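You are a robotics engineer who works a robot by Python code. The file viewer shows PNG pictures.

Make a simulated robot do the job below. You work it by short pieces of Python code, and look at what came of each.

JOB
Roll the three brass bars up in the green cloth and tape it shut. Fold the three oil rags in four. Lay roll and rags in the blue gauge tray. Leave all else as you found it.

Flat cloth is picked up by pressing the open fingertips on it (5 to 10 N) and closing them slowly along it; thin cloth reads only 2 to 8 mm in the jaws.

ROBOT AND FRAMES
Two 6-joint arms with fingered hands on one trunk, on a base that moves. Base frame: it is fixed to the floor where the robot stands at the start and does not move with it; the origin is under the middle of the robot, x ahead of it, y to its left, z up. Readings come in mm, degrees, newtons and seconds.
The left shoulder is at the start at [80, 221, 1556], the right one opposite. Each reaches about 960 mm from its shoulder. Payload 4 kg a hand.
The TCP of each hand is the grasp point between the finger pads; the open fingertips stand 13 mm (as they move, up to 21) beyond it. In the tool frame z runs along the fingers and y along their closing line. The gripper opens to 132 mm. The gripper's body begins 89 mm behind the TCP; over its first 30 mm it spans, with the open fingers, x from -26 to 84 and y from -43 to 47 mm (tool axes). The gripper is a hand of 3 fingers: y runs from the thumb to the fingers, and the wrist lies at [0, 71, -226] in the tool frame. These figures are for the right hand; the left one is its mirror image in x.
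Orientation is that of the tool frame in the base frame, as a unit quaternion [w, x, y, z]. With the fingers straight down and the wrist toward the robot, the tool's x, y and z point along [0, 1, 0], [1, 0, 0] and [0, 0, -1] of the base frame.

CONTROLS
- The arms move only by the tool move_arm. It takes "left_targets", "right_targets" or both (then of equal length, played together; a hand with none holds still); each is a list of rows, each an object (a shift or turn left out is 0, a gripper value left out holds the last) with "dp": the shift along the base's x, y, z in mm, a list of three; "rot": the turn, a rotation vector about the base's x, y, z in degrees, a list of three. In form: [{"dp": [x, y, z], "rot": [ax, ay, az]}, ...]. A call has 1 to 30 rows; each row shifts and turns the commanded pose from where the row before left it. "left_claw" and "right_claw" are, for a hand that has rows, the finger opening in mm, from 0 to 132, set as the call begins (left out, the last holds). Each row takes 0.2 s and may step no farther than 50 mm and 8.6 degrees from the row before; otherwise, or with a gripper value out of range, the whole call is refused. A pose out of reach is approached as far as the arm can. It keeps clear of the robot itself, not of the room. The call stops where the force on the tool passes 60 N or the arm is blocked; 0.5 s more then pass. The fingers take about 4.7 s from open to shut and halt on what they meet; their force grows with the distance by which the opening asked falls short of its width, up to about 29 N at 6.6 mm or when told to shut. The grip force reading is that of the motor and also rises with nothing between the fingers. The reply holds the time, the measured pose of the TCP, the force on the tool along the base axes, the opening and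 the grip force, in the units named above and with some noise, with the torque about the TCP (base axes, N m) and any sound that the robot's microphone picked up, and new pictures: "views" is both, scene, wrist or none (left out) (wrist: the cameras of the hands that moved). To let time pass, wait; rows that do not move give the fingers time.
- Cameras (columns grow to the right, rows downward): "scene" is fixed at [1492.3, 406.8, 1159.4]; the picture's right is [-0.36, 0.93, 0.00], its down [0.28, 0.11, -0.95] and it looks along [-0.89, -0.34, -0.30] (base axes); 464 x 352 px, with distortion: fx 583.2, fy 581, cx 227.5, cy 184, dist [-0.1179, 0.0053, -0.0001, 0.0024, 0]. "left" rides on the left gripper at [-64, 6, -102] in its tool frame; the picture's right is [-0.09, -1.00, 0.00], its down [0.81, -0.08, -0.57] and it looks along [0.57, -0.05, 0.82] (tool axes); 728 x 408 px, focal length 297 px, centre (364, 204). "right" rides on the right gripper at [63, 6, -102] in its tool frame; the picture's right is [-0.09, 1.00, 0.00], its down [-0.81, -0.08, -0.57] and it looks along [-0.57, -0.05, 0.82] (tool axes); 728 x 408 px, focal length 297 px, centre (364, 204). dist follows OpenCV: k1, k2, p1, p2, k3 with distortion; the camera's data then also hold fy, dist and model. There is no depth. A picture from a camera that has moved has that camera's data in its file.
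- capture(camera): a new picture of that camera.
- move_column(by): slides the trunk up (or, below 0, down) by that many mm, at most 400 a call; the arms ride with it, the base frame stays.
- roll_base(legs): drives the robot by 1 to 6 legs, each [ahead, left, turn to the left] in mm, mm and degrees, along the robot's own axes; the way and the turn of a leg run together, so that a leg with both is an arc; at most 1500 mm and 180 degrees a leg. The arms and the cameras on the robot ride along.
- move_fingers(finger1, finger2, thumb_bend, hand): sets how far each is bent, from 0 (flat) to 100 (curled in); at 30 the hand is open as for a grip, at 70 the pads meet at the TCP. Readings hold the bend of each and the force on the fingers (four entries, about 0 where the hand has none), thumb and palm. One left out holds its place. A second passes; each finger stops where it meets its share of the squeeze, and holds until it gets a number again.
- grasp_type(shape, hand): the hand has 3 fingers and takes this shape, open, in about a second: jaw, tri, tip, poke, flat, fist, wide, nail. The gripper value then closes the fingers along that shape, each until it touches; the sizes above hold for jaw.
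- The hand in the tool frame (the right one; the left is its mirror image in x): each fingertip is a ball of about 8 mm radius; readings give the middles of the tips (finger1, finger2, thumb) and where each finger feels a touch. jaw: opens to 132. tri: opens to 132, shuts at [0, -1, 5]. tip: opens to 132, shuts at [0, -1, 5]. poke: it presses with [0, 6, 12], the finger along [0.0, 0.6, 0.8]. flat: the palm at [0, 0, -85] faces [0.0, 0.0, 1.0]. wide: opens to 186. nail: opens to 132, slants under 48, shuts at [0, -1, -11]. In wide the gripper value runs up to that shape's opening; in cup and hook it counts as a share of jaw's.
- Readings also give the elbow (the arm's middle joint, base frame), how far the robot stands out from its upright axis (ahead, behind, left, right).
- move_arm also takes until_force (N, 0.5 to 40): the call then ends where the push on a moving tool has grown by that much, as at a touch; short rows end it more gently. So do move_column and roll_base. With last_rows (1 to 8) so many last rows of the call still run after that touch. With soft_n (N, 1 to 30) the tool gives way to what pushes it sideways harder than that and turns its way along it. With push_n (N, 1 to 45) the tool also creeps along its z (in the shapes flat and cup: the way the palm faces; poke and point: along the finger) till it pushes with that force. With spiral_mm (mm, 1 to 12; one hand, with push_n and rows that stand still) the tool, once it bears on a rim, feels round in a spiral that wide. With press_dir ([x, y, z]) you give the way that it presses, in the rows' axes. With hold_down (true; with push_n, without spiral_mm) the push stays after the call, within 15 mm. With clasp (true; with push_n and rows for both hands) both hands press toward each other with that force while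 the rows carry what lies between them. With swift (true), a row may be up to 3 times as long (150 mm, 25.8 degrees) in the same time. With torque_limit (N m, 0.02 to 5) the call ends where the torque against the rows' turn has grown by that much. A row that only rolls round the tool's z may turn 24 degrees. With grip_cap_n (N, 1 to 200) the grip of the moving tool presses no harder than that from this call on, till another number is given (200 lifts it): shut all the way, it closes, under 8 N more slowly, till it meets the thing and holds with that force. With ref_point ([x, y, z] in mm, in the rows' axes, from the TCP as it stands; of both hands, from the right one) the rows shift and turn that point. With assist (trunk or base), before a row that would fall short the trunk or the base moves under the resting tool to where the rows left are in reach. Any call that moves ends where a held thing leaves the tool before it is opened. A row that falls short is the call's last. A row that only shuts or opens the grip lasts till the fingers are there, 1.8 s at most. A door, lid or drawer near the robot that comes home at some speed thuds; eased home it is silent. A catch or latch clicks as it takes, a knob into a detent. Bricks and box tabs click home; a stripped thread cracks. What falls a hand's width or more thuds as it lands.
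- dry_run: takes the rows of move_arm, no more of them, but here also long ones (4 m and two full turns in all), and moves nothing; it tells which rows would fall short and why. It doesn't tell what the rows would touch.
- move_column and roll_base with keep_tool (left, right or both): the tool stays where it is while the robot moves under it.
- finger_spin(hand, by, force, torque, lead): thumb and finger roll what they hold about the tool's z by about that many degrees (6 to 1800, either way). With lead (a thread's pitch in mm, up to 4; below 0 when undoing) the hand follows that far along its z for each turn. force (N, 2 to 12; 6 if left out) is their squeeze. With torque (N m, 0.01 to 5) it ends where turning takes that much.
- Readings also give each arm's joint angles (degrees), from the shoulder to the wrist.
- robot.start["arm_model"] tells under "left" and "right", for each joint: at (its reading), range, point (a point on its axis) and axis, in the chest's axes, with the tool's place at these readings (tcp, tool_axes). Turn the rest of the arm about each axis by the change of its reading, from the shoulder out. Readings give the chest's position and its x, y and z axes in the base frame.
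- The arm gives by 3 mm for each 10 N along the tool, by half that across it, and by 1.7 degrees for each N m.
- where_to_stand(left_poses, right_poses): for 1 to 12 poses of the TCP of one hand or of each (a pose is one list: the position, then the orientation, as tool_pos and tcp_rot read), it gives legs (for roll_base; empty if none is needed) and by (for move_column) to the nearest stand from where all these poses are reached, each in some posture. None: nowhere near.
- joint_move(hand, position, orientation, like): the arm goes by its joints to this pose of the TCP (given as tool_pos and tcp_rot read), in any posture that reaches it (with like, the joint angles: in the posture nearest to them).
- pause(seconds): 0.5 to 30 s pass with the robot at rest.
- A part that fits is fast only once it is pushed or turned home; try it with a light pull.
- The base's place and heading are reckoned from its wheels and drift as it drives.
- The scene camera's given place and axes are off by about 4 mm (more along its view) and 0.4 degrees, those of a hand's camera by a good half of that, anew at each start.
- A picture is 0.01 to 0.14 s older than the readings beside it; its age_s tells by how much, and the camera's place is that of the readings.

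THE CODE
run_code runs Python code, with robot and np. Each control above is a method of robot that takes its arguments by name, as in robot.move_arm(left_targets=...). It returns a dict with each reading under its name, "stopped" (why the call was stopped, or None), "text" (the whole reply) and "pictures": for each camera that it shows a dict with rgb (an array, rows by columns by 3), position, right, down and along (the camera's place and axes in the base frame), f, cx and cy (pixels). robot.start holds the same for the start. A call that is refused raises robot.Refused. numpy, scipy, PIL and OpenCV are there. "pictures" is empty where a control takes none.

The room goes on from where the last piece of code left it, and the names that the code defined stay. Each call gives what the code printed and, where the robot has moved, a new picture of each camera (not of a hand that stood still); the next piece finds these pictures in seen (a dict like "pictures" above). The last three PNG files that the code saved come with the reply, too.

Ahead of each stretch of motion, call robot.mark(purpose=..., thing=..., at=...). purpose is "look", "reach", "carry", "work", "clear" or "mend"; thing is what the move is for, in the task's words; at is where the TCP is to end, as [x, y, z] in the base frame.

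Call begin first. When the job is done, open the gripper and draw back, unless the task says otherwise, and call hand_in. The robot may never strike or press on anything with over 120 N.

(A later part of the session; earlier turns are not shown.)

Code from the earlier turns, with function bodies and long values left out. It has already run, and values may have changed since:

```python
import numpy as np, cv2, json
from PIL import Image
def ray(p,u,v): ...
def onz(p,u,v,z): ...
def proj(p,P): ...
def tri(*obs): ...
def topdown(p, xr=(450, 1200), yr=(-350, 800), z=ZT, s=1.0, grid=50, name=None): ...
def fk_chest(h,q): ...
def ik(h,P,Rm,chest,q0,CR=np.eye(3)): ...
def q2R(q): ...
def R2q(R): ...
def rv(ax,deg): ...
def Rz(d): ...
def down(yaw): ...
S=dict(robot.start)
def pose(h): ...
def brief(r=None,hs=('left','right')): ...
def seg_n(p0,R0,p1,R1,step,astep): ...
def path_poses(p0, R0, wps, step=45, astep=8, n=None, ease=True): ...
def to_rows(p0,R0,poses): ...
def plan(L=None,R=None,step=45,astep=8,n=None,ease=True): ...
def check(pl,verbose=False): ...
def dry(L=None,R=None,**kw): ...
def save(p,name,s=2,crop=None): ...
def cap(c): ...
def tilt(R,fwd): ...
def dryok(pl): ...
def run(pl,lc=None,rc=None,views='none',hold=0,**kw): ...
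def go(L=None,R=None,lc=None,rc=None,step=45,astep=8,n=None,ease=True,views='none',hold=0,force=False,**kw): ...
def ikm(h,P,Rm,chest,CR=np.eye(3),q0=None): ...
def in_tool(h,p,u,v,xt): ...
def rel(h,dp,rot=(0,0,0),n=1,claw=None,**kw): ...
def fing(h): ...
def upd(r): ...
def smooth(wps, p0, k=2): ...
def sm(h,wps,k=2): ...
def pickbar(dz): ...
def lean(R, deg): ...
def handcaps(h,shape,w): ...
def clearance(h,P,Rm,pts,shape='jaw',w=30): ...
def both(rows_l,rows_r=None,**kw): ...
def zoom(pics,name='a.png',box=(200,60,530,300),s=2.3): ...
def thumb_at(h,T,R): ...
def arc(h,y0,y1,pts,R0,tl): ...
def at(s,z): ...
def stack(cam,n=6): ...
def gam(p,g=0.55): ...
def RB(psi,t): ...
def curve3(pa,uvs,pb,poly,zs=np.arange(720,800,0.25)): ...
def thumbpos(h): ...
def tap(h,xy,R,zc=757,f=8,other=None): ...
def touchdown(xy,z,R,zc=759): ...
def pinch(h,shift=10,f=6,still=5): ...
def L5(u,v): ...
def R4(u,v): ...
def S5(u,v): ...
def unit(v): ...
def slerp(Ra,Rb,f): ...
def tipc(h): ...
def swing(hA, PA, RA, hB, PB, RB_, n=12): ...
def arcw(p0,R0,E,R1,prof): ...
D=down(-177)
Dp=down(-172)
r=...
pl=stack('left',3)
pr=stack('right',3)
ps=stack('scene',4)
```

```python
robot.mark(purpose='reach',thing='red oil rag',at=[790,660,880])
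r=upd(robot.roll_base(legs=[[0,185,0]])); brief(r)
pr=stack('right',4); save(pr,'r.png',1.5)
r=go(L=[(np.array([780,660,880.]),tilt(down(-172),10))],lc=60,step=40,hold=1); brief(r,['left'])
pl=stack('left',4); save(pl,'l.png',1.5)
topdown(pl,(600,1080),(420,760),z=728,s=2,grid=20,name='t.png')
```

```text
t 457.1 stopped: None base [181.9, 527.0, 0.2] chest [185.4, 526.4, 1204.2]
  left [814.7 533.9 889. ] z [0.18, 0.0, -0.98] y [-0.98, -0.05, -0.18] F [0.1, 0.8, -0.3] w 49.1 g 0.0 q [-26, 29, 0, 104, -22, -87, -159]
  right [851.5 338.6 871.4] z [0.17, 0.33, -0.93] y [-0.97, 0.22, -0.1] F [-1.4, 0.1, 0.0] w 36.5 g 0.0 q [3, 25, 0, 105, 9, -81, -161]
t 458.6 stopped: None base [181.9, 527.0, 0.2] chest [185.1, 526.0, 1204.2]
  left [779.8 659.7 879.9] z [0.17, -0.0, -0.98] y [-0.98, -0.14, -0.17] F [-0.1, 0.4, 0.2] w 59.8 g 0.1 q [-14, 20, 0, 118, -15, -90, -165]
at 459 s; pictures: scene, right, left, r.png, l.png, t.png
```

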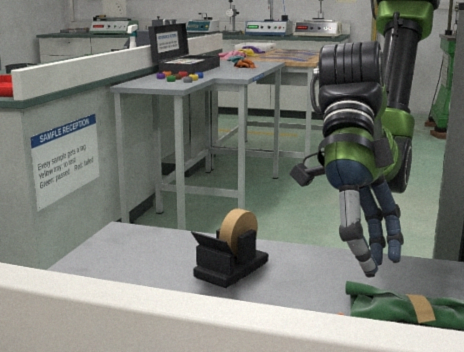

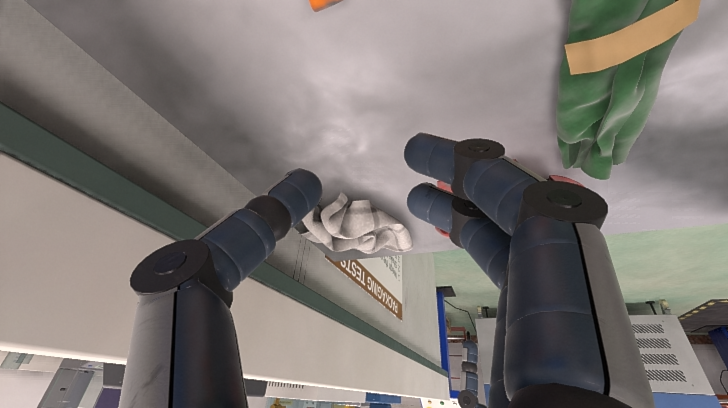

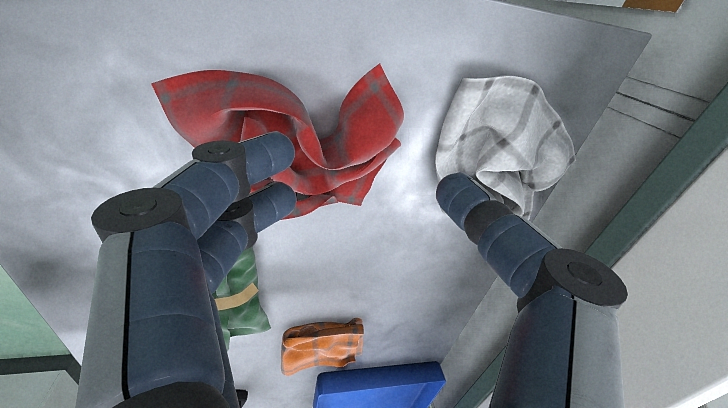

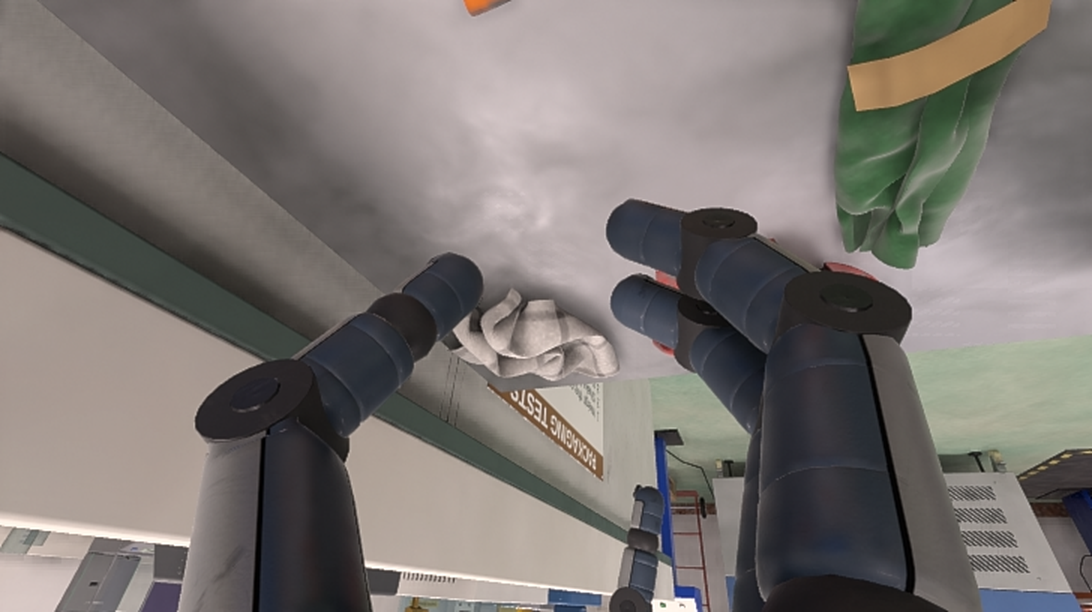

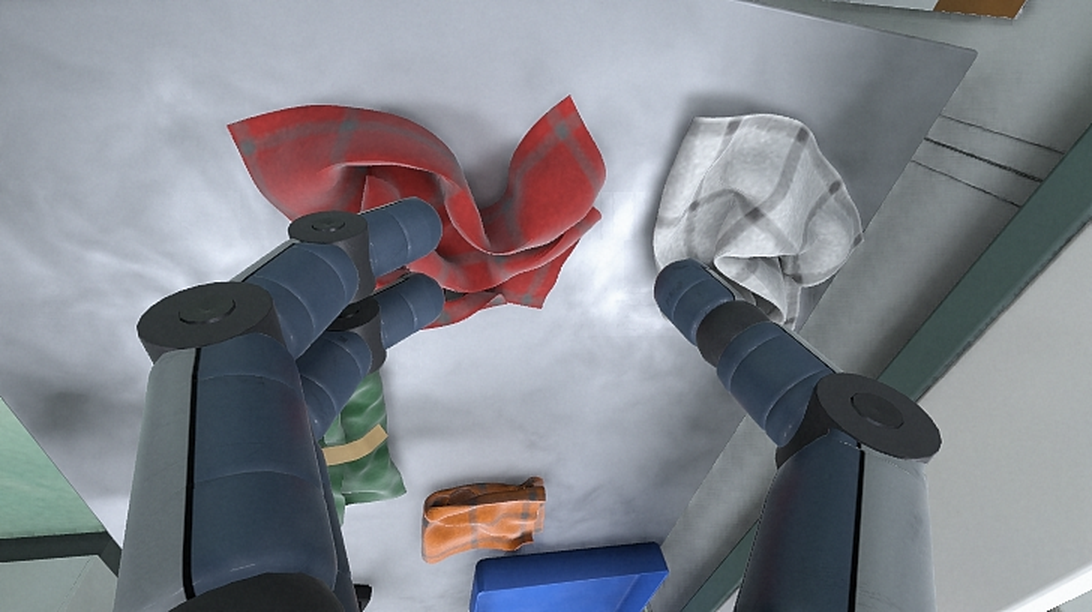

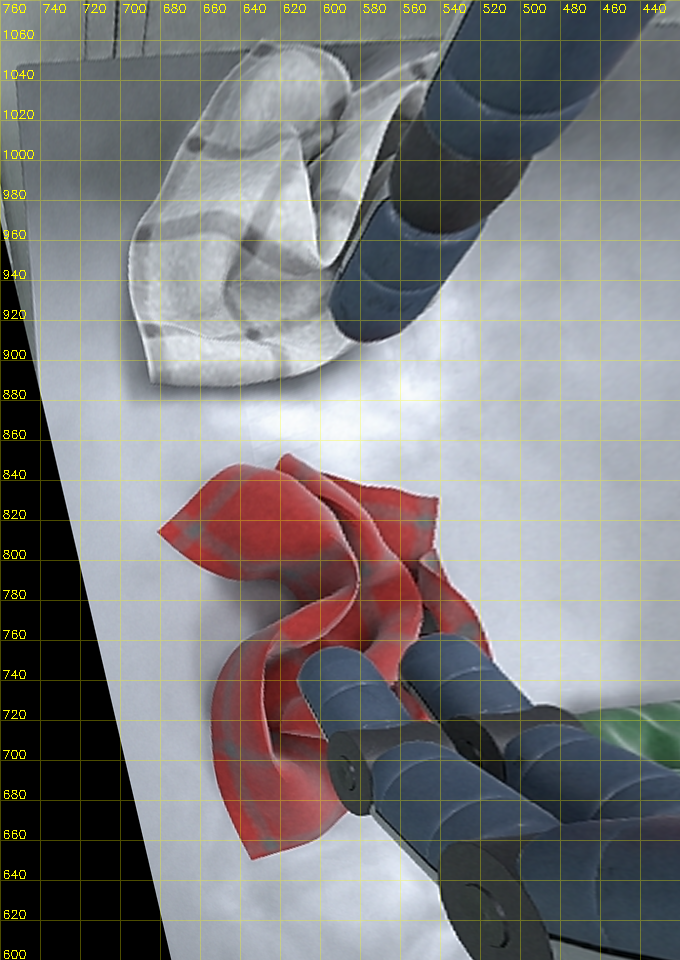

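```python
pl=stack('left',10); PL0=pl
g=gam(pl,0.75); g=g['rgb'] if isinstance(g,dict) else g
Image.fromarray(cv2.resize(g[50:235,140:420],None,fx=4.6,fy=4.6,interpolation=cv2.INTER_CUBIC)).save('a.png')
Image.fromarray(cv2.resize(pl['rgb'][60:235,420:600],None,fx=5,fy=5,interpolation=cv2.INTER_CUBIC)).save('b.png')
Image.fromarray(np.ascontiguousarray(cv2.resize(pr['rgb'][170:270,280:430],None,fx=7,fy=7,interpolation=cv2.INTER_CUBIC)[::-1,::-1])).save('c.png')
PR0=pr
```

```text
at 459 s; pictures: a.png, b.png, c.png
```

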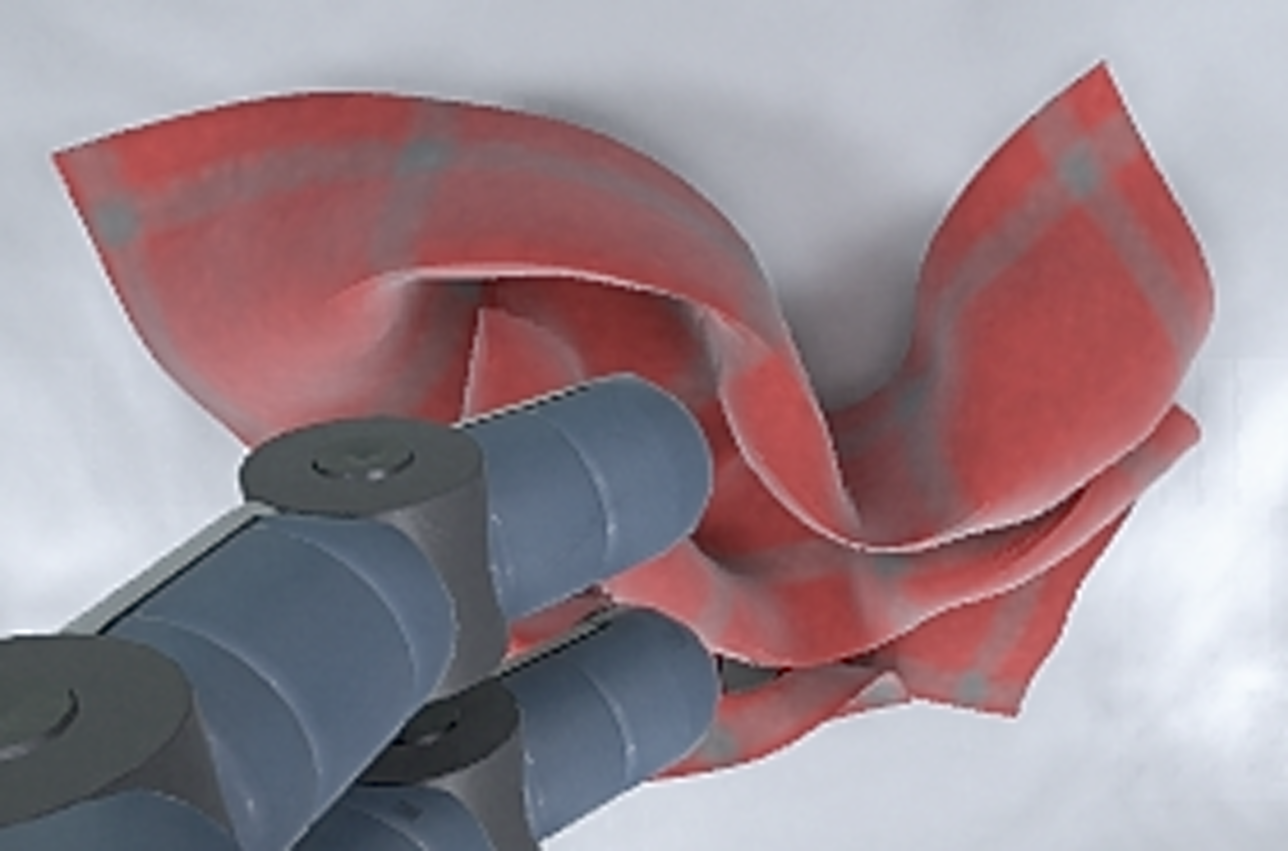

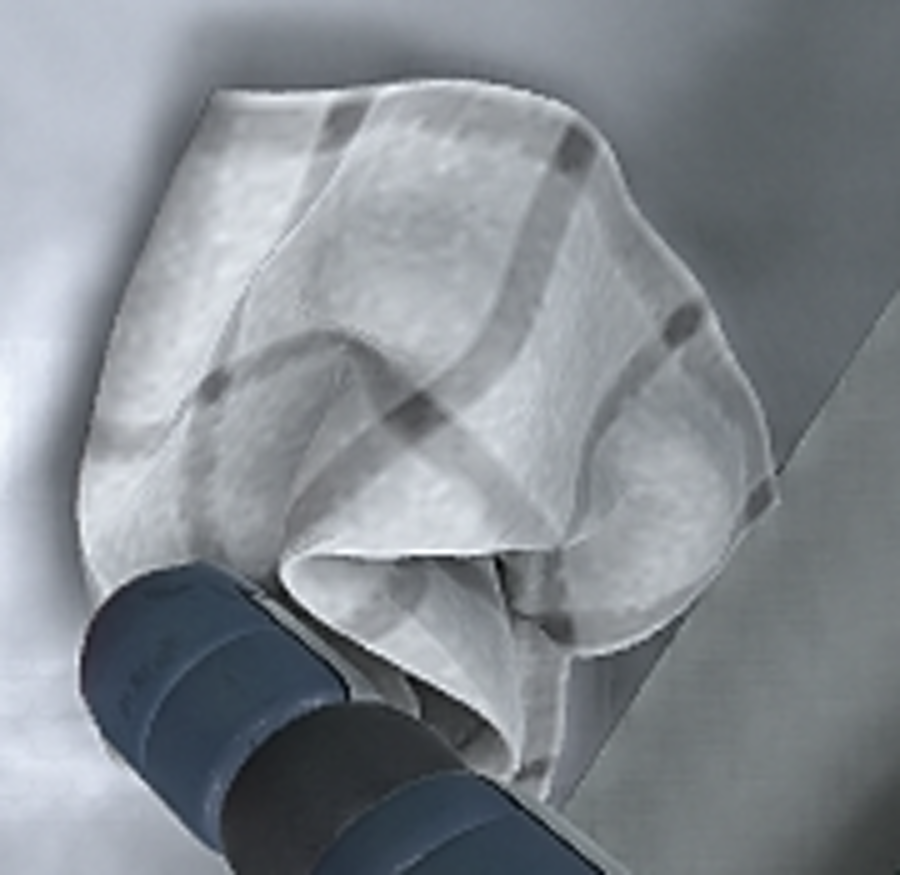

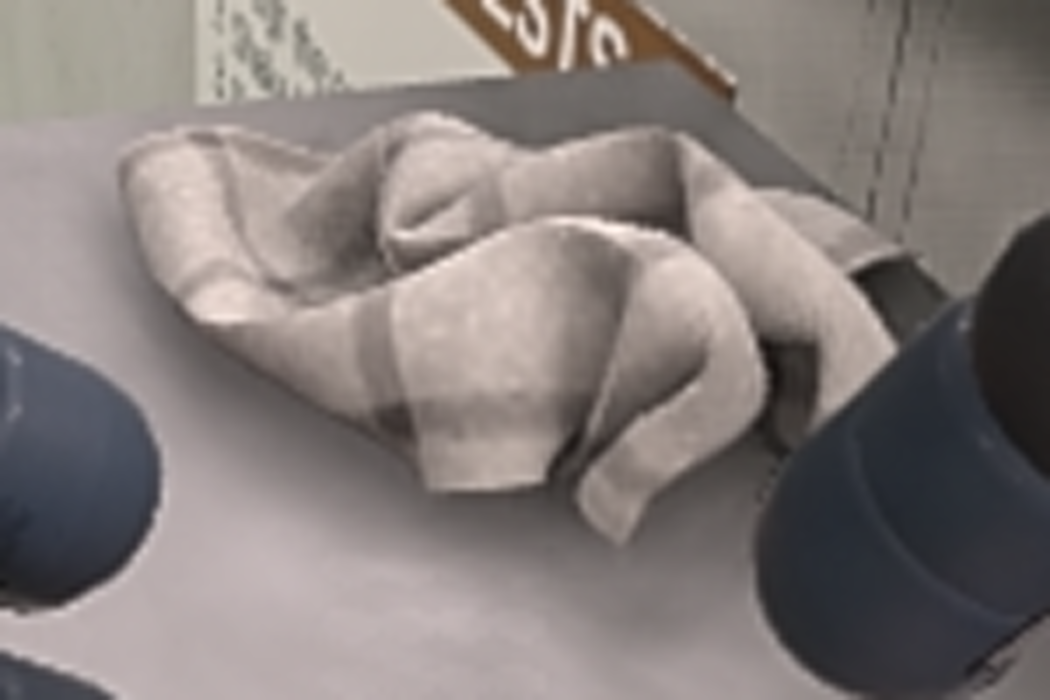

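```python
zz=723
A=onz(PL0,151.96,83.7,zz); E1=onz(PL0,161.7,105.4,zz); E2=onz(PL0,172.6,126.1,zz); F1=onz(PL0,140+200/4.6,50+110/4.6,zz)
print(A,E1,E2,F1)
e=unit(E2-A); n_in=np.array([-e[1],e[0],0.]); print(e,n_in, np.degrees(np.arctan2(-n_in[1],-n_in[0])))
yaw=np.degrees(np.arctan2(-n_in[1],-n_in[0])); G=A+e*24+n_in*6.5; print(G)
robot.mark(purpose='reach',thing='red oil rag (corner)',at=[float(G[0]),float(G[1]),738])
W=[(np.array([G[0]+25,G[1]+12,825.]),tilt(down(yaw-3),5)),(np.array([G[0],G[1],785.]),down(yaw))]
print(dryok(plan(L=W+[(np.array([G[0],G[1],735.]),down(yaw))])))
r=go(L=W,lc=24,step=30,hold=1); brief(r,['left'])
pl=stack('left',5); save(pl,'l.png',1.5)
topdown(pl,(600,780),(500,690),z=723,s=4,grid=10,name='t.png')
```

```text
[649.  632.4 723. ] [653.3 616.6 723. ] [659.  600.5 723. ] [671.1 643.7 723. ]
[ 0.3 -1.   0. ] [1.  0.3 0. ] -162.7189464884072
[662.4 611.4 723. ]
True
t 460.7 stopped: None base [181.9, 527.0, 0.2] chest [184.7, 525.8, 1204.2]
  left [661.9 611.5 785.4] z [-0.0, 0.0, -1.0] y [-0.96, -0.3, 0.0] F [0.0, 0.3, 0.4] w 24.1 g 0.1 q [-25, 5, 0, 122, -26, -95, -147]
at 461 s; pictures: scene, left, l.png, t.png
```

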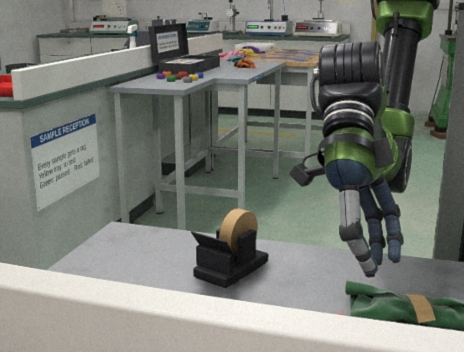

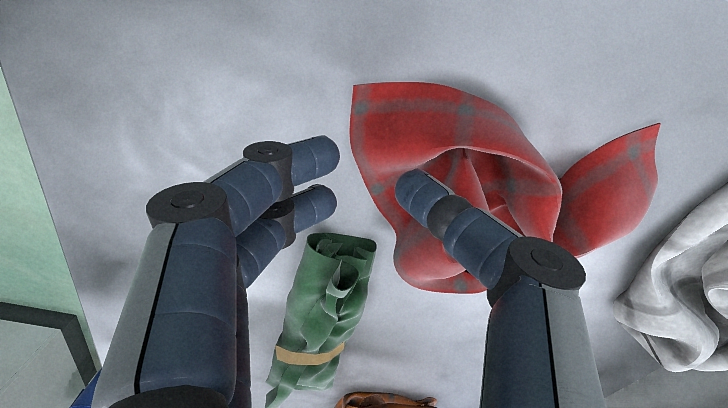

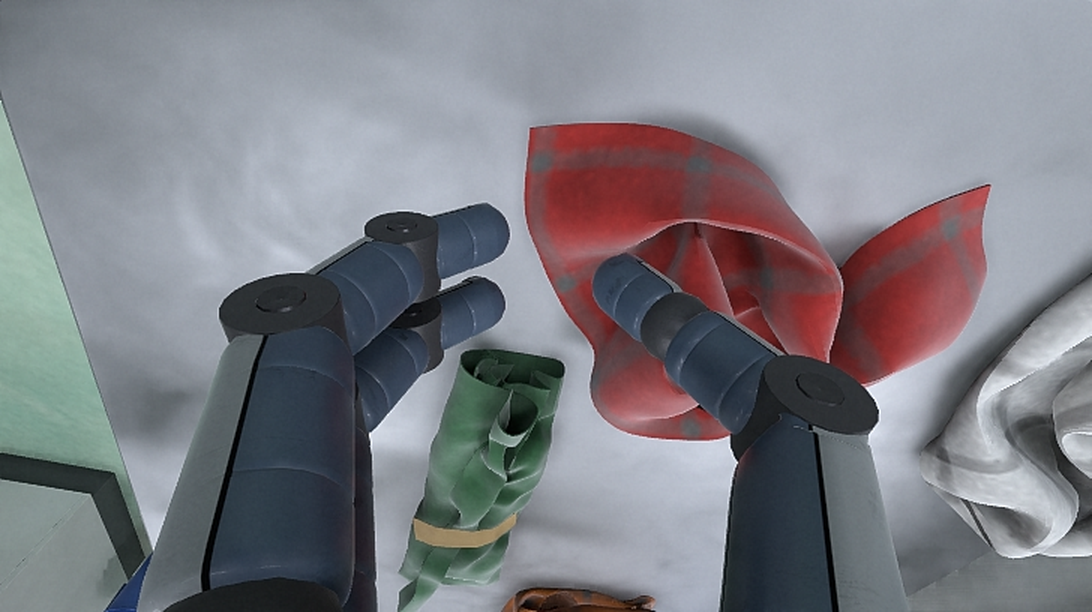

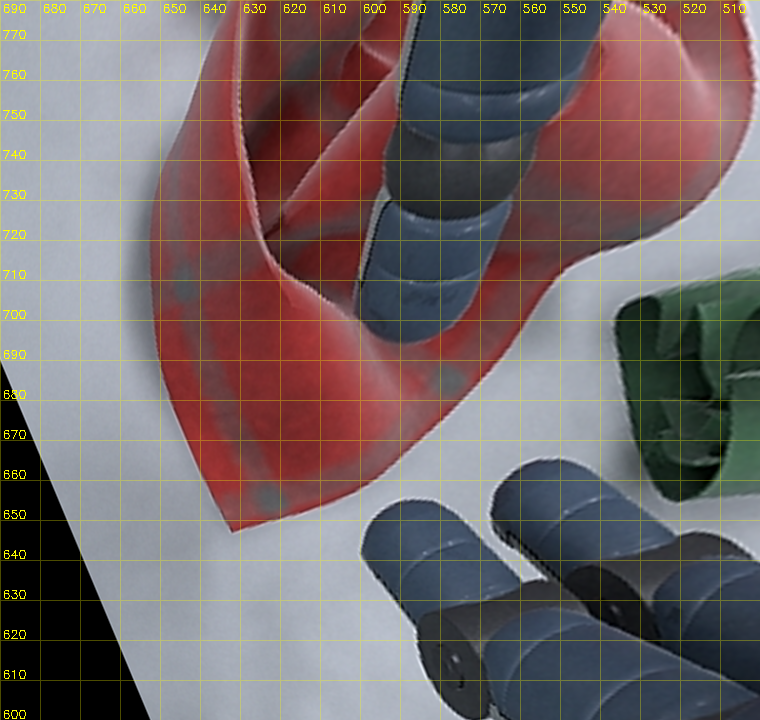

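```python
r=go(L=[(np.array([661.3,610.5,738.5]),down(yaw))],step=20)
robot.mark(purpose='work',thing='red oil rag (pinch the corner)',at=[669,613,733])
pinch('left',shift=8,f=7)
pl=stack('left',4); zoom([pl],'a.png',(240,60,520,290),4)
```

```text
pressed [662.3 610.2 734.5] [-0.7, 0.5, 13.5]
t 465.3 stopped: None base [181.9, 527.0, 0.2] chest [184.4, 525.8, 1204.2]
  left [669.9 612.7 734.2] z [0.0, 0.0, -1.0] y [-0.96, -0.3, -0.0] F [0.4, 0.0, 3.3] w 0.0 g 28.9 q [-25, 2, 0, 116, -26, -87, -144]
   tips [[-12.4, 5.9, 6.0], [11.6, 3.9, 4.7], [0.8, -5.2, 3.0]] ff [2.0, 0.1, 0.0, 0.0, 0.0, 0.0] touch [[-9.0, 2.5, 13.1], None, None] T [-0.03, -0.05, 0.0]
at 465 s; pictures: scene, left, a.png
```

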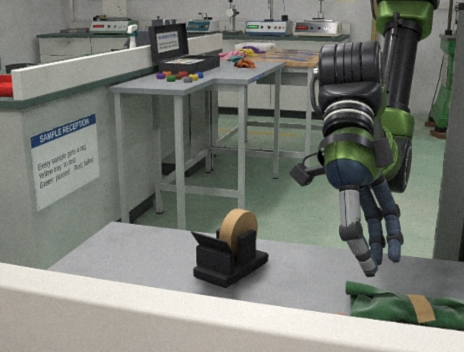

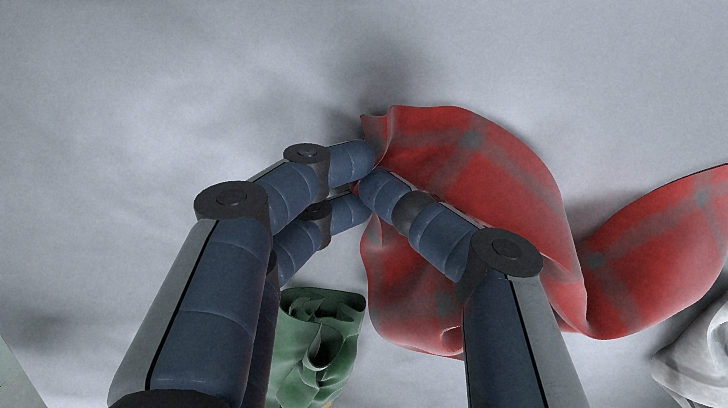

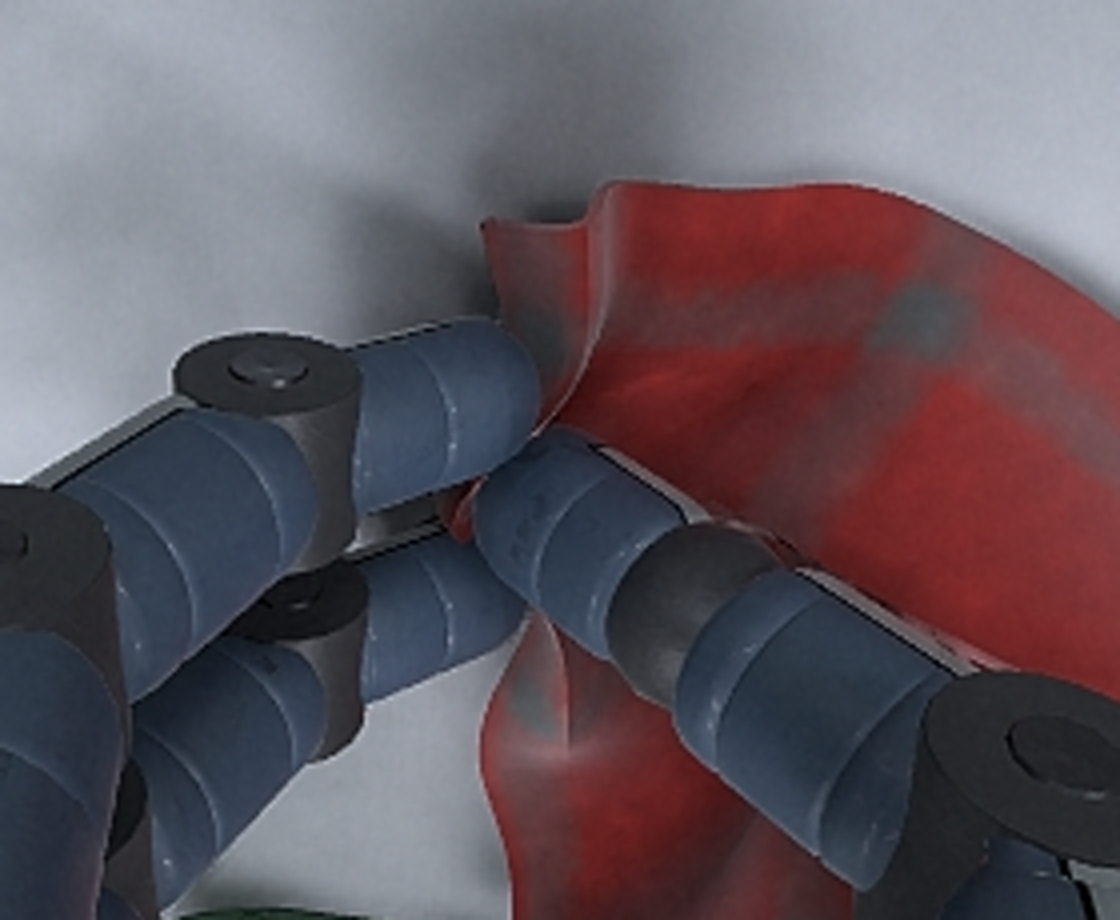

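```python
robot.mark(purpose='work',thing='red oil rag (lift to hang open)',at=[815,560,1020])
W=[(np.array([675,613,775.]),down(yaw)),(np.array([715,605,860.]),tilt(down(-168),8)),(np.array([770,585,950.]),tilt(down(-174),18)),(np.array([815,560,1020.]),tilt(down(-177),25))]
r=go(L=W,step=26,hold=3); brief(r); fing('left')
pl=stack('left',4); pr=stack('right',4); save(pl,'l.png',1.5)
Image.fromarray(np.ascontiguousarray(cv2.resize(pr['rgb'],None,fx=1.8,fy=1.8,interpolation=cv2.INTER_CUBIC)[::-1,::-1])).save('r.png')
```

```text
>> ['left_mean force: [0.4, 0.91, -0.73]', 'right_mean force: [-1.02, -0.08, 0.51]']
t 468.9 stopped: None base [181.9, 527.0, 0.2] chest [185.3, 525.6, 1204.2]
  left [ 814.8  559.7 1018.1] z [0.42, -0.0, -0.91] y [-0.9, -0.06, -0.42] F [0.2, 1.0, -0.8] w 0.0 g 28.7 q [-26, 33, 0, 118, -25, -89, -165]
  right [851.4 337.7 871.3] z [0.17, 0.33, -0.93] y [-0.97, 0.22, -0.1] F [-0.9, -0.1, 0.4] w 36.5 g 0.1 q [3, 25, 0, 105, 9, -81, -161]
   tips [[-12.4, 5.9, 6.0], [11.6, 3.9, 4.7], [-0.3, -5.5, 3.1]] ff [0.0, 0.1, 0.0, 0.0, 0.1, 0.0] touch None T [-0.11, -0.04, -0.07]
at 471 s; pictures: scene, left, l.png, r.png
```

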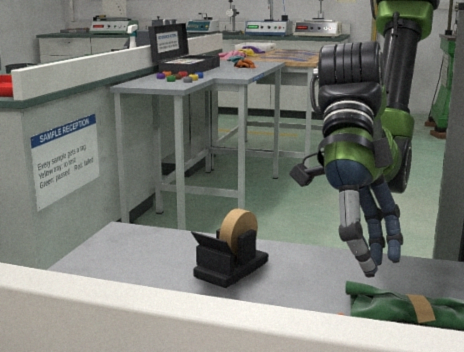

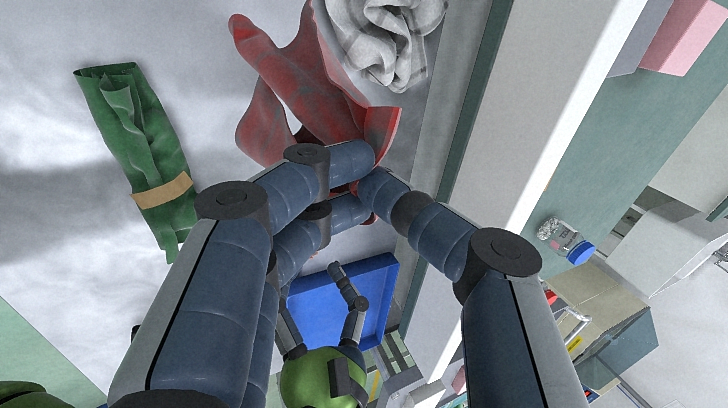

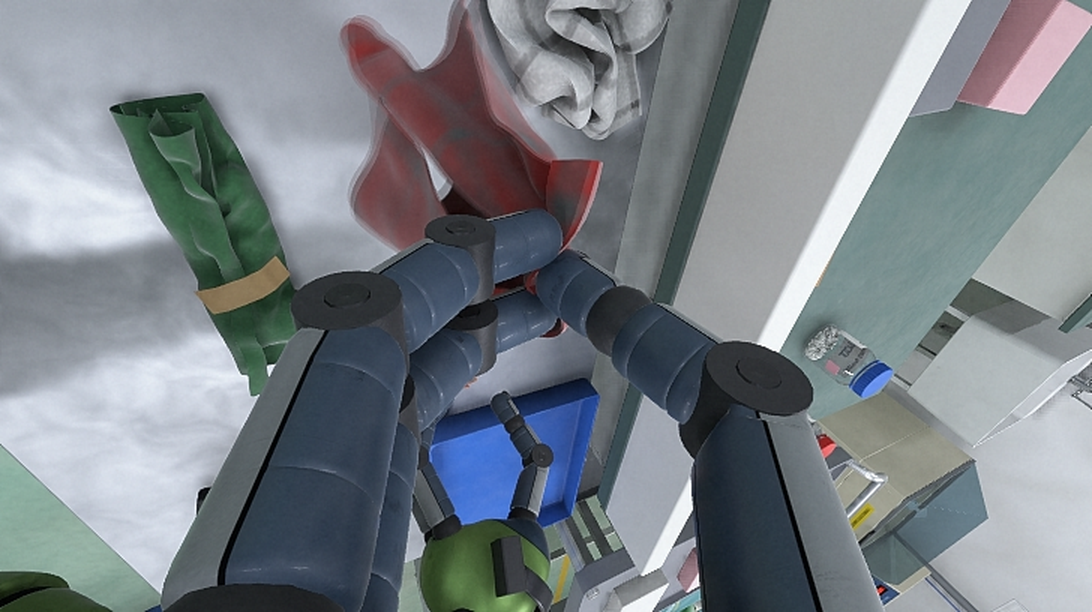

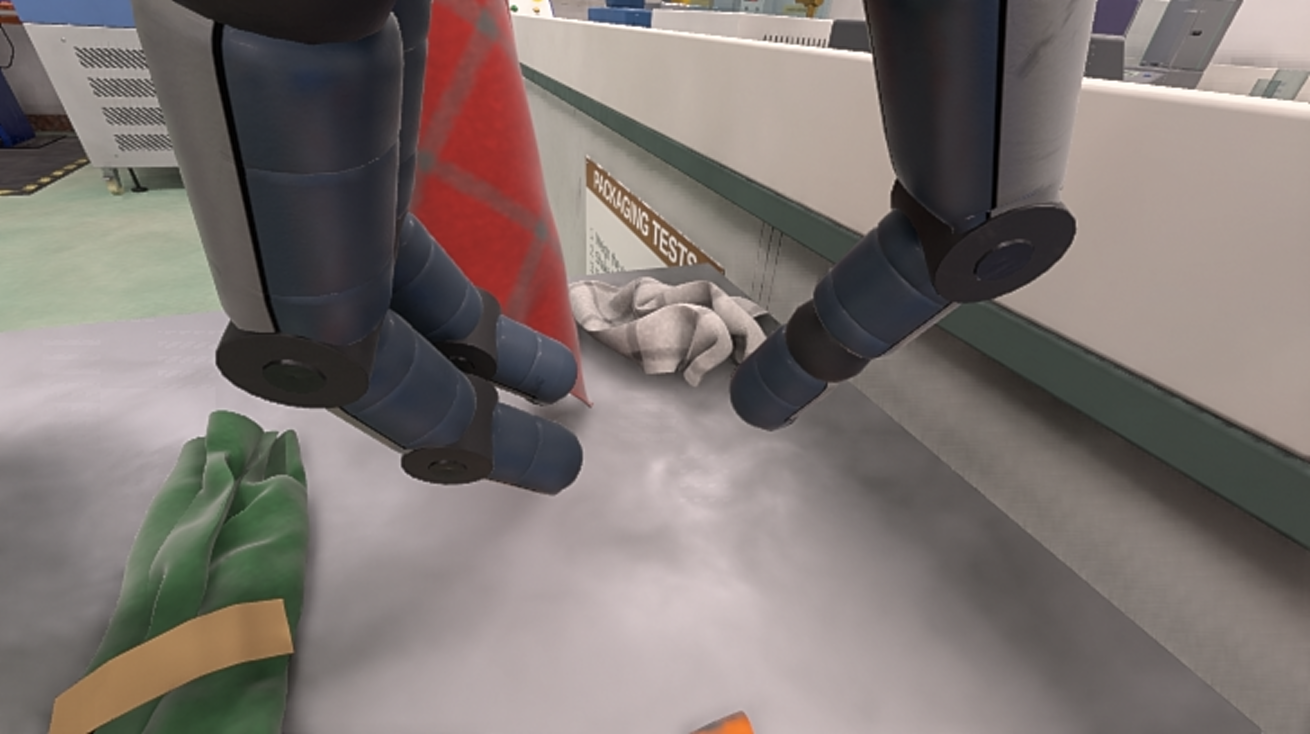

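```python
robot.mark(purpose='reach',thing='red oil rag (neighbouring corner)',at=[765,385,845])
Rv=rv([1,0,0],22)@tilt(down(178),8)
r=go(R=[(np.array([765,385,845.]),Rv)],rc=44,step=30,hold=3); brief(r,['right'])
pl=stack('left',3); pr=stack('right',3); ps=stack('scene',2)
zoom([pl],'l.png',(190,0,440,250),4)
def rsave(p,name,s=1.8,box=None):
    im=p['rgb'] if box is None else p['rgb'][box[1]:box[3],box[0]:box[2]]
    Image.fromarray(np.ascontiguousarray(cv2.resize(im,None,fx=s,fy=s,interpolation=cv2.INTER_CUBIC)[::-1,::-1])).save(name)
rsave(pr,'r.png')
```

```text
>> ['left_mean force: [0.28, 0.95, -0.94]', 'right_mean force: [-1.04, -0.03, 0.79]']
t 472.7 stopped: None base [181.9, 527.0, 0.2] chest [185.0, 525.7, 1204.2]
  right [765.  384.7 845. ] z [0.14, 0.37, -0.92] y [-0.99, 0.08, -0.11] F [-0.8, 0.0, 0.5] w 44.6 g 0.1 q [0, 12, 0, 119, 13, -82, -164]
at 473 s; pictures: scene, right, l.png, r.png
```

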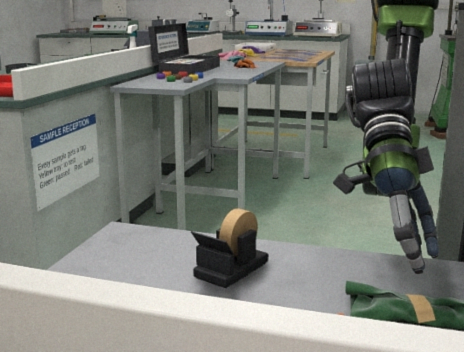

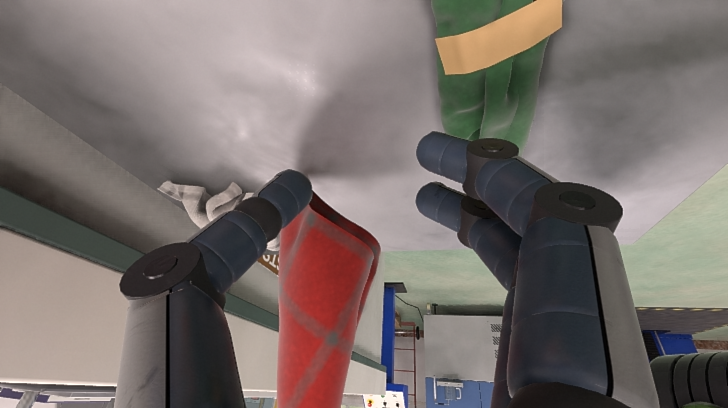

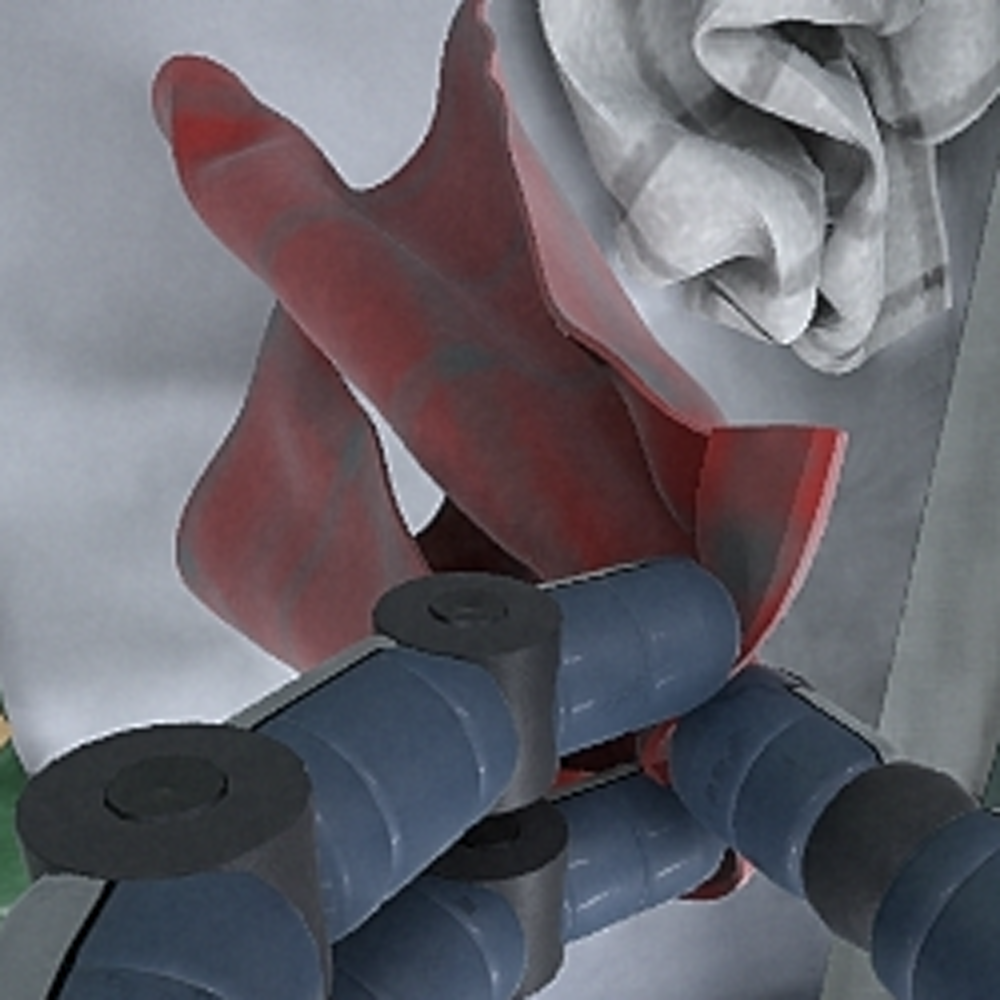

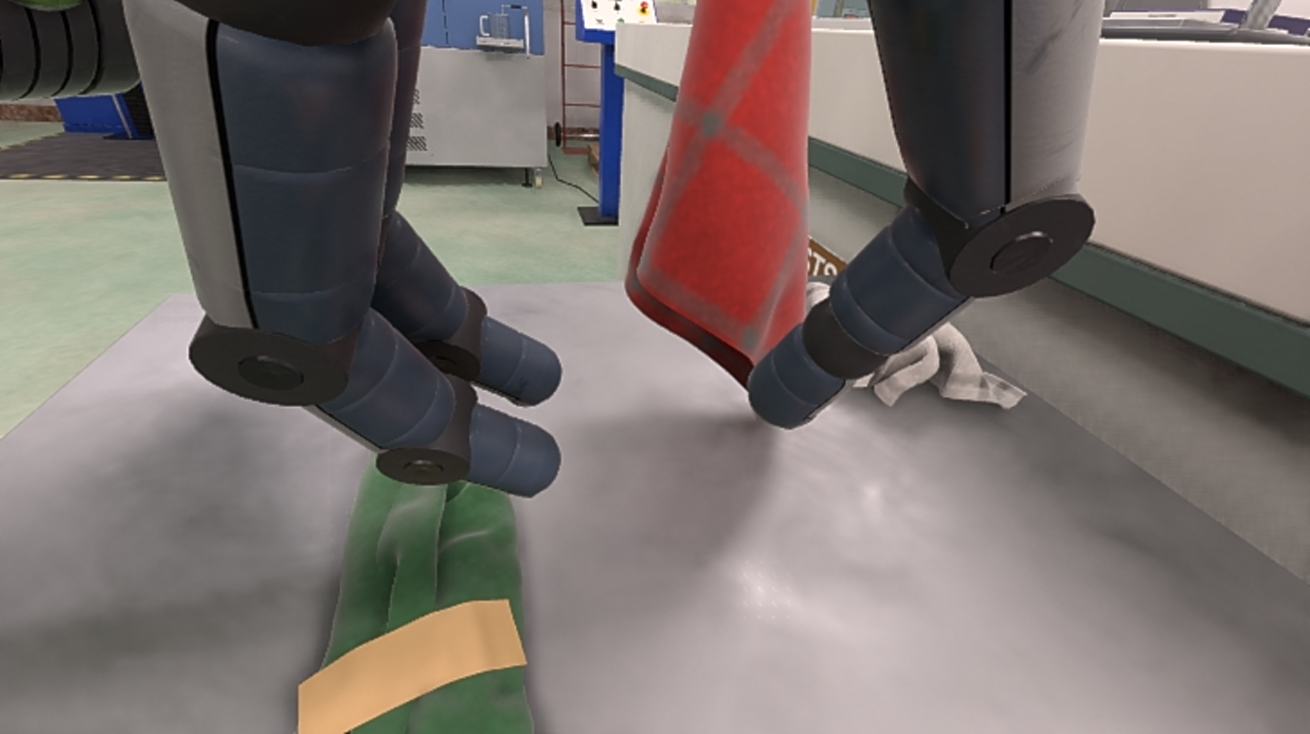

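```python
pl=stack('left',8); pr=stack('right',8)
def G_(p,g):
    q=dict(p); q['rgb']=(255*(p['rgb']/255.)**g).astype(np.uint8); return q
rsave(G_(pr,0.6),'r.png',4.6,(260,170,420,408))
zoom([G_(pl,0.7)],'l.png',(215,0,375,185),6)
print(pl['position'],pr['position'])
```

```text
[ 763.4  622.9 1105.6] [742.8 288.7 915.1]
at 473 s; pictures: r.png, l.png
```

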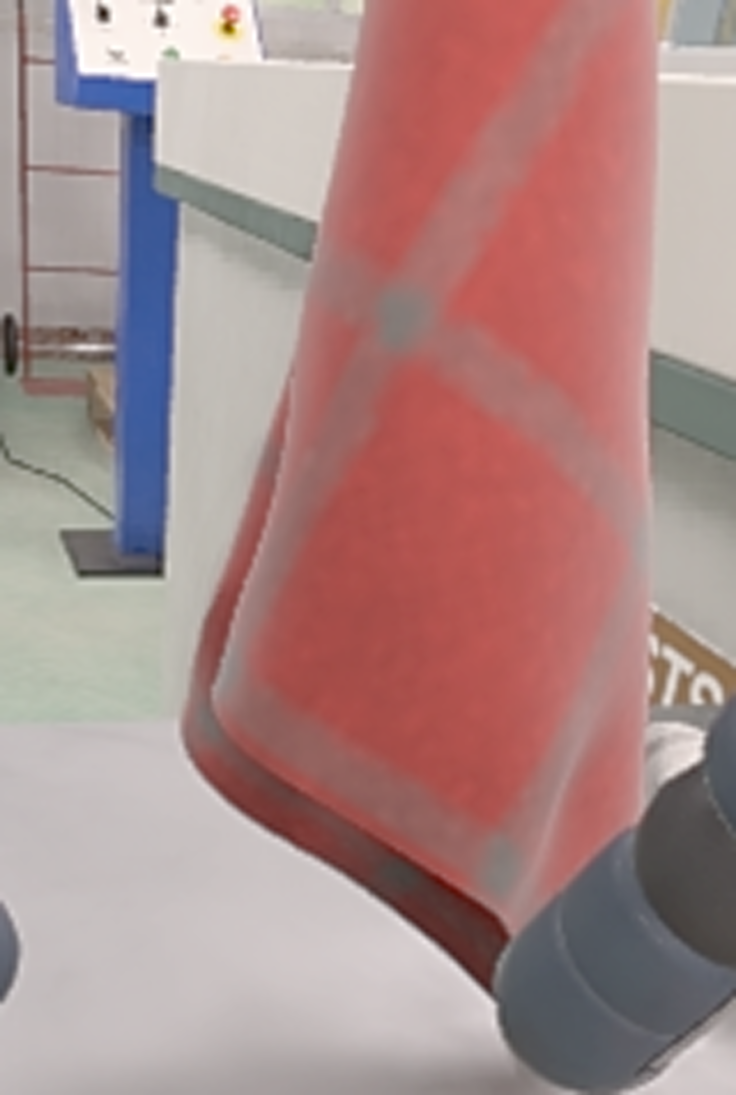

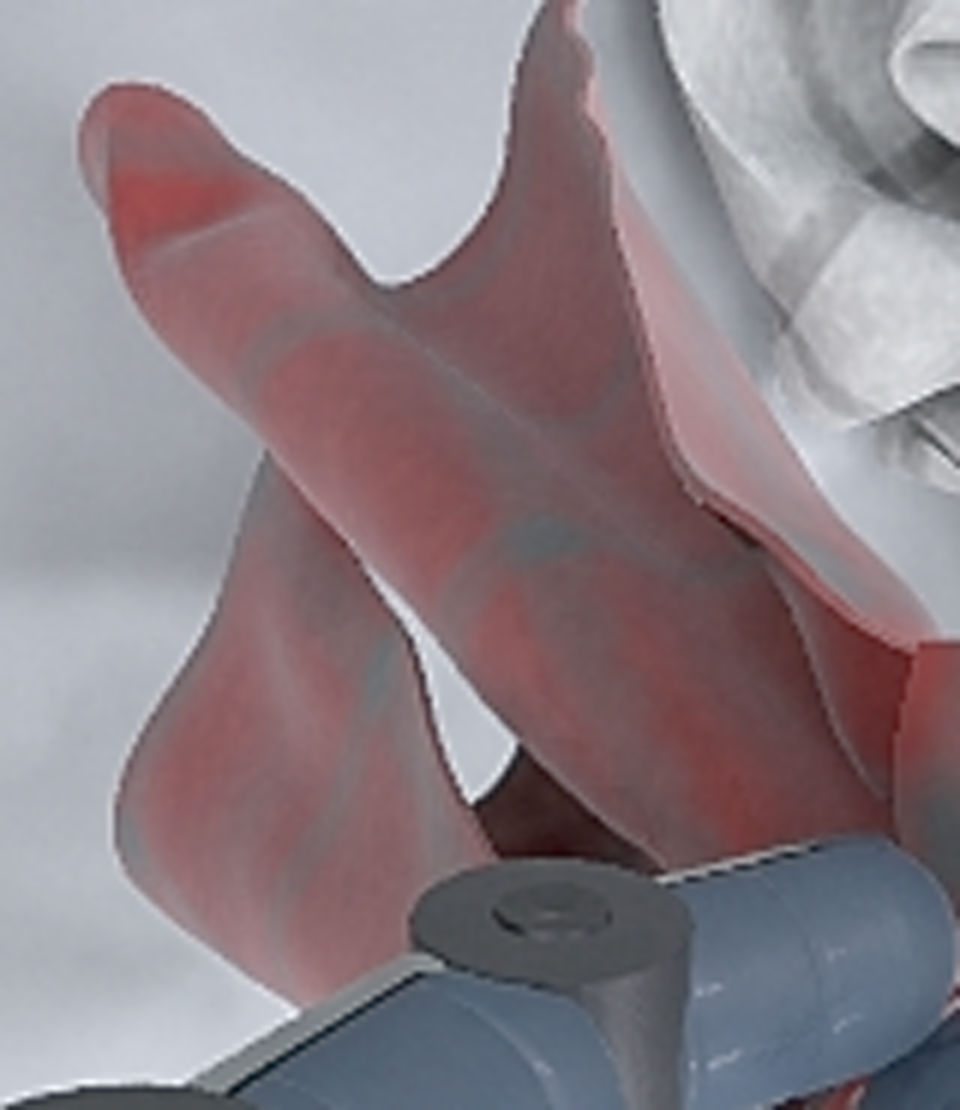

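```python
ch=np.array(S['chest position']); q0=np.array(S['left_joint angles'])
for P,roll,t,yw in [((815,590,1050),35,12,-177),((815,590,1050),35,5,-177),((815,590,1050),40,5,-165),((815,590,1050),40,10,-150),((815,560,1050),35,10,-177)]:
    R=rv([1,0,0],roll)@tilt(down(yw),t); q,e=ik('left',np.array(P,float),R,ch,q0,np.eye(3)); print(P,roll,t,yw,q.round(),round(e,1))
print([ (j['range']) for j in robot.start['arm_model']['left']['joints']] if 'joints' in robot.start['arm_model']['left'] else robot.start['arm_model']['left'])
print(tri((pl,215+120/6,830/6),(pr,420-215/4.6,408-700/4.6)))
print(tri((pl,215+110/6,100/6),(pr,420-185/4.6,408-740/4.6)))
```

```text
(815, 590, 1050) 35 12 -177 [ -34.   46.    0.   88.  -55.  -93. -172.] 81.4
(815, 590, 1050) 35 5 -177 [ -33.   51.    0.   80.  -53.  -99. -172.] 77.5
(815, 590, 1050) 40 5 -165 [ -34.   49.    0.   83.  -63.  -98. -172.] 38.6
(815, 590, 1050) 40 10 -150 [ -35.   45.    0.   91.  -71.  -96. -168.] 0.0
(815, 560, 1050) 35 10 -177 [ -36.   49.    0.   83.  -55.  -96. -172.] 67.3
{'at': [5.55, 35.6, 0.0, 38.02, -3.87, -113.33, -5.82], 'range': [[-107.0, 107.0], [-66.0, 124.0], [0.0, 0.0], [2.0, 147.0], [-164.0, 164.0], [-112.0, 112.0], [-172.0, 172.0]], 'point': [[74.4, 220.7, 104.0], [74.7, 220.7, 0.4], [140.2, 227.0, -90.8], [323.7, 244.8, -281.6], [417.7, 253.9, -348.5], [640.0, 275.5, -413.4], [595.3, 275.5, -467.2]], 'axis': [[-0.0034, -0.0001, 1.0], [0.0967, -0.9953, 0.0002], [0.0, 0.0, 0.0], [0.0967, -0.9953, 0.0002], [-0.9559, -0.0928, 0.2788], [0.0777, -0.9949, -0.0646], [0.6388, 0.0, 0.7694]], 'slides': [False, False, False, False, False, False, False], 'tcp': [570.5, 275.5, -639.3], 'tool_axes': [[0.0003, 1.0, -0.0002], [1.0, -0.0003, 0.0052], [0.0052, -0.0002, -1.0]]}
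(array([780.1, 497.8, 828.1]), [1.1, 1.1])
(array([790.9, 590. , 779.5]), [2.6, 2.6])
at 473 s; pictures: none, as the robot has not moved
```

```python
robot.mark(purpose='work',thing='red oil rag (let it hang open)',at=[815,580,1035])
RL=rv([1,0,0],38)@tilt(down(-150),8)
r=go(L=[(np.array([815,580,1035.]),RL)],step=30,astep=7,hold=5); brief(r); fing('left')
pl=stack('left',3); pr=stack('right',3); 
save(pl,'l.png',1.5); rsave(G_(pr,0.8),'r.png')
```

```text
>> ['left_mean force: [1.33, 0.8, -0.8]', 'right_mean force: [-0.76, -0.01, 0.68]']
t 475.4 stopped: None base [181.9, 527.0, 0.2] chest [185.1, 525.3, 1204.2]
  left [ 814.6  579.7 1035.2] z [0.14, 0.61, -0.78] y [-0.86, -0.32, -0.41] F [1.4, 0.8, -1.0] w 0.0 g 29.4 q [-36, 46, 0, 89, -70, -98, -166]
  right [765.1 384.2 844.9] z [0.14, 0.37, -0.92] y [-0.99, 0.08, -0.11] F [-0.8, -0.2, 0.8] w 44.6 g 0.0 q [0, 12, 0, 119, 13, -82, -164]
   tips [[-12.4, 5.9, 6.0], [11.6, 3.9, 4.7], [-0.3, -5.5, 3.1]] ff [0.0, 0.1, 0.1, 0.1, 0.0, 0.0] touch None T [-0.01, 0.14, 0.1]
at 477 s; pictures: scene, left, l.png, r.png
```

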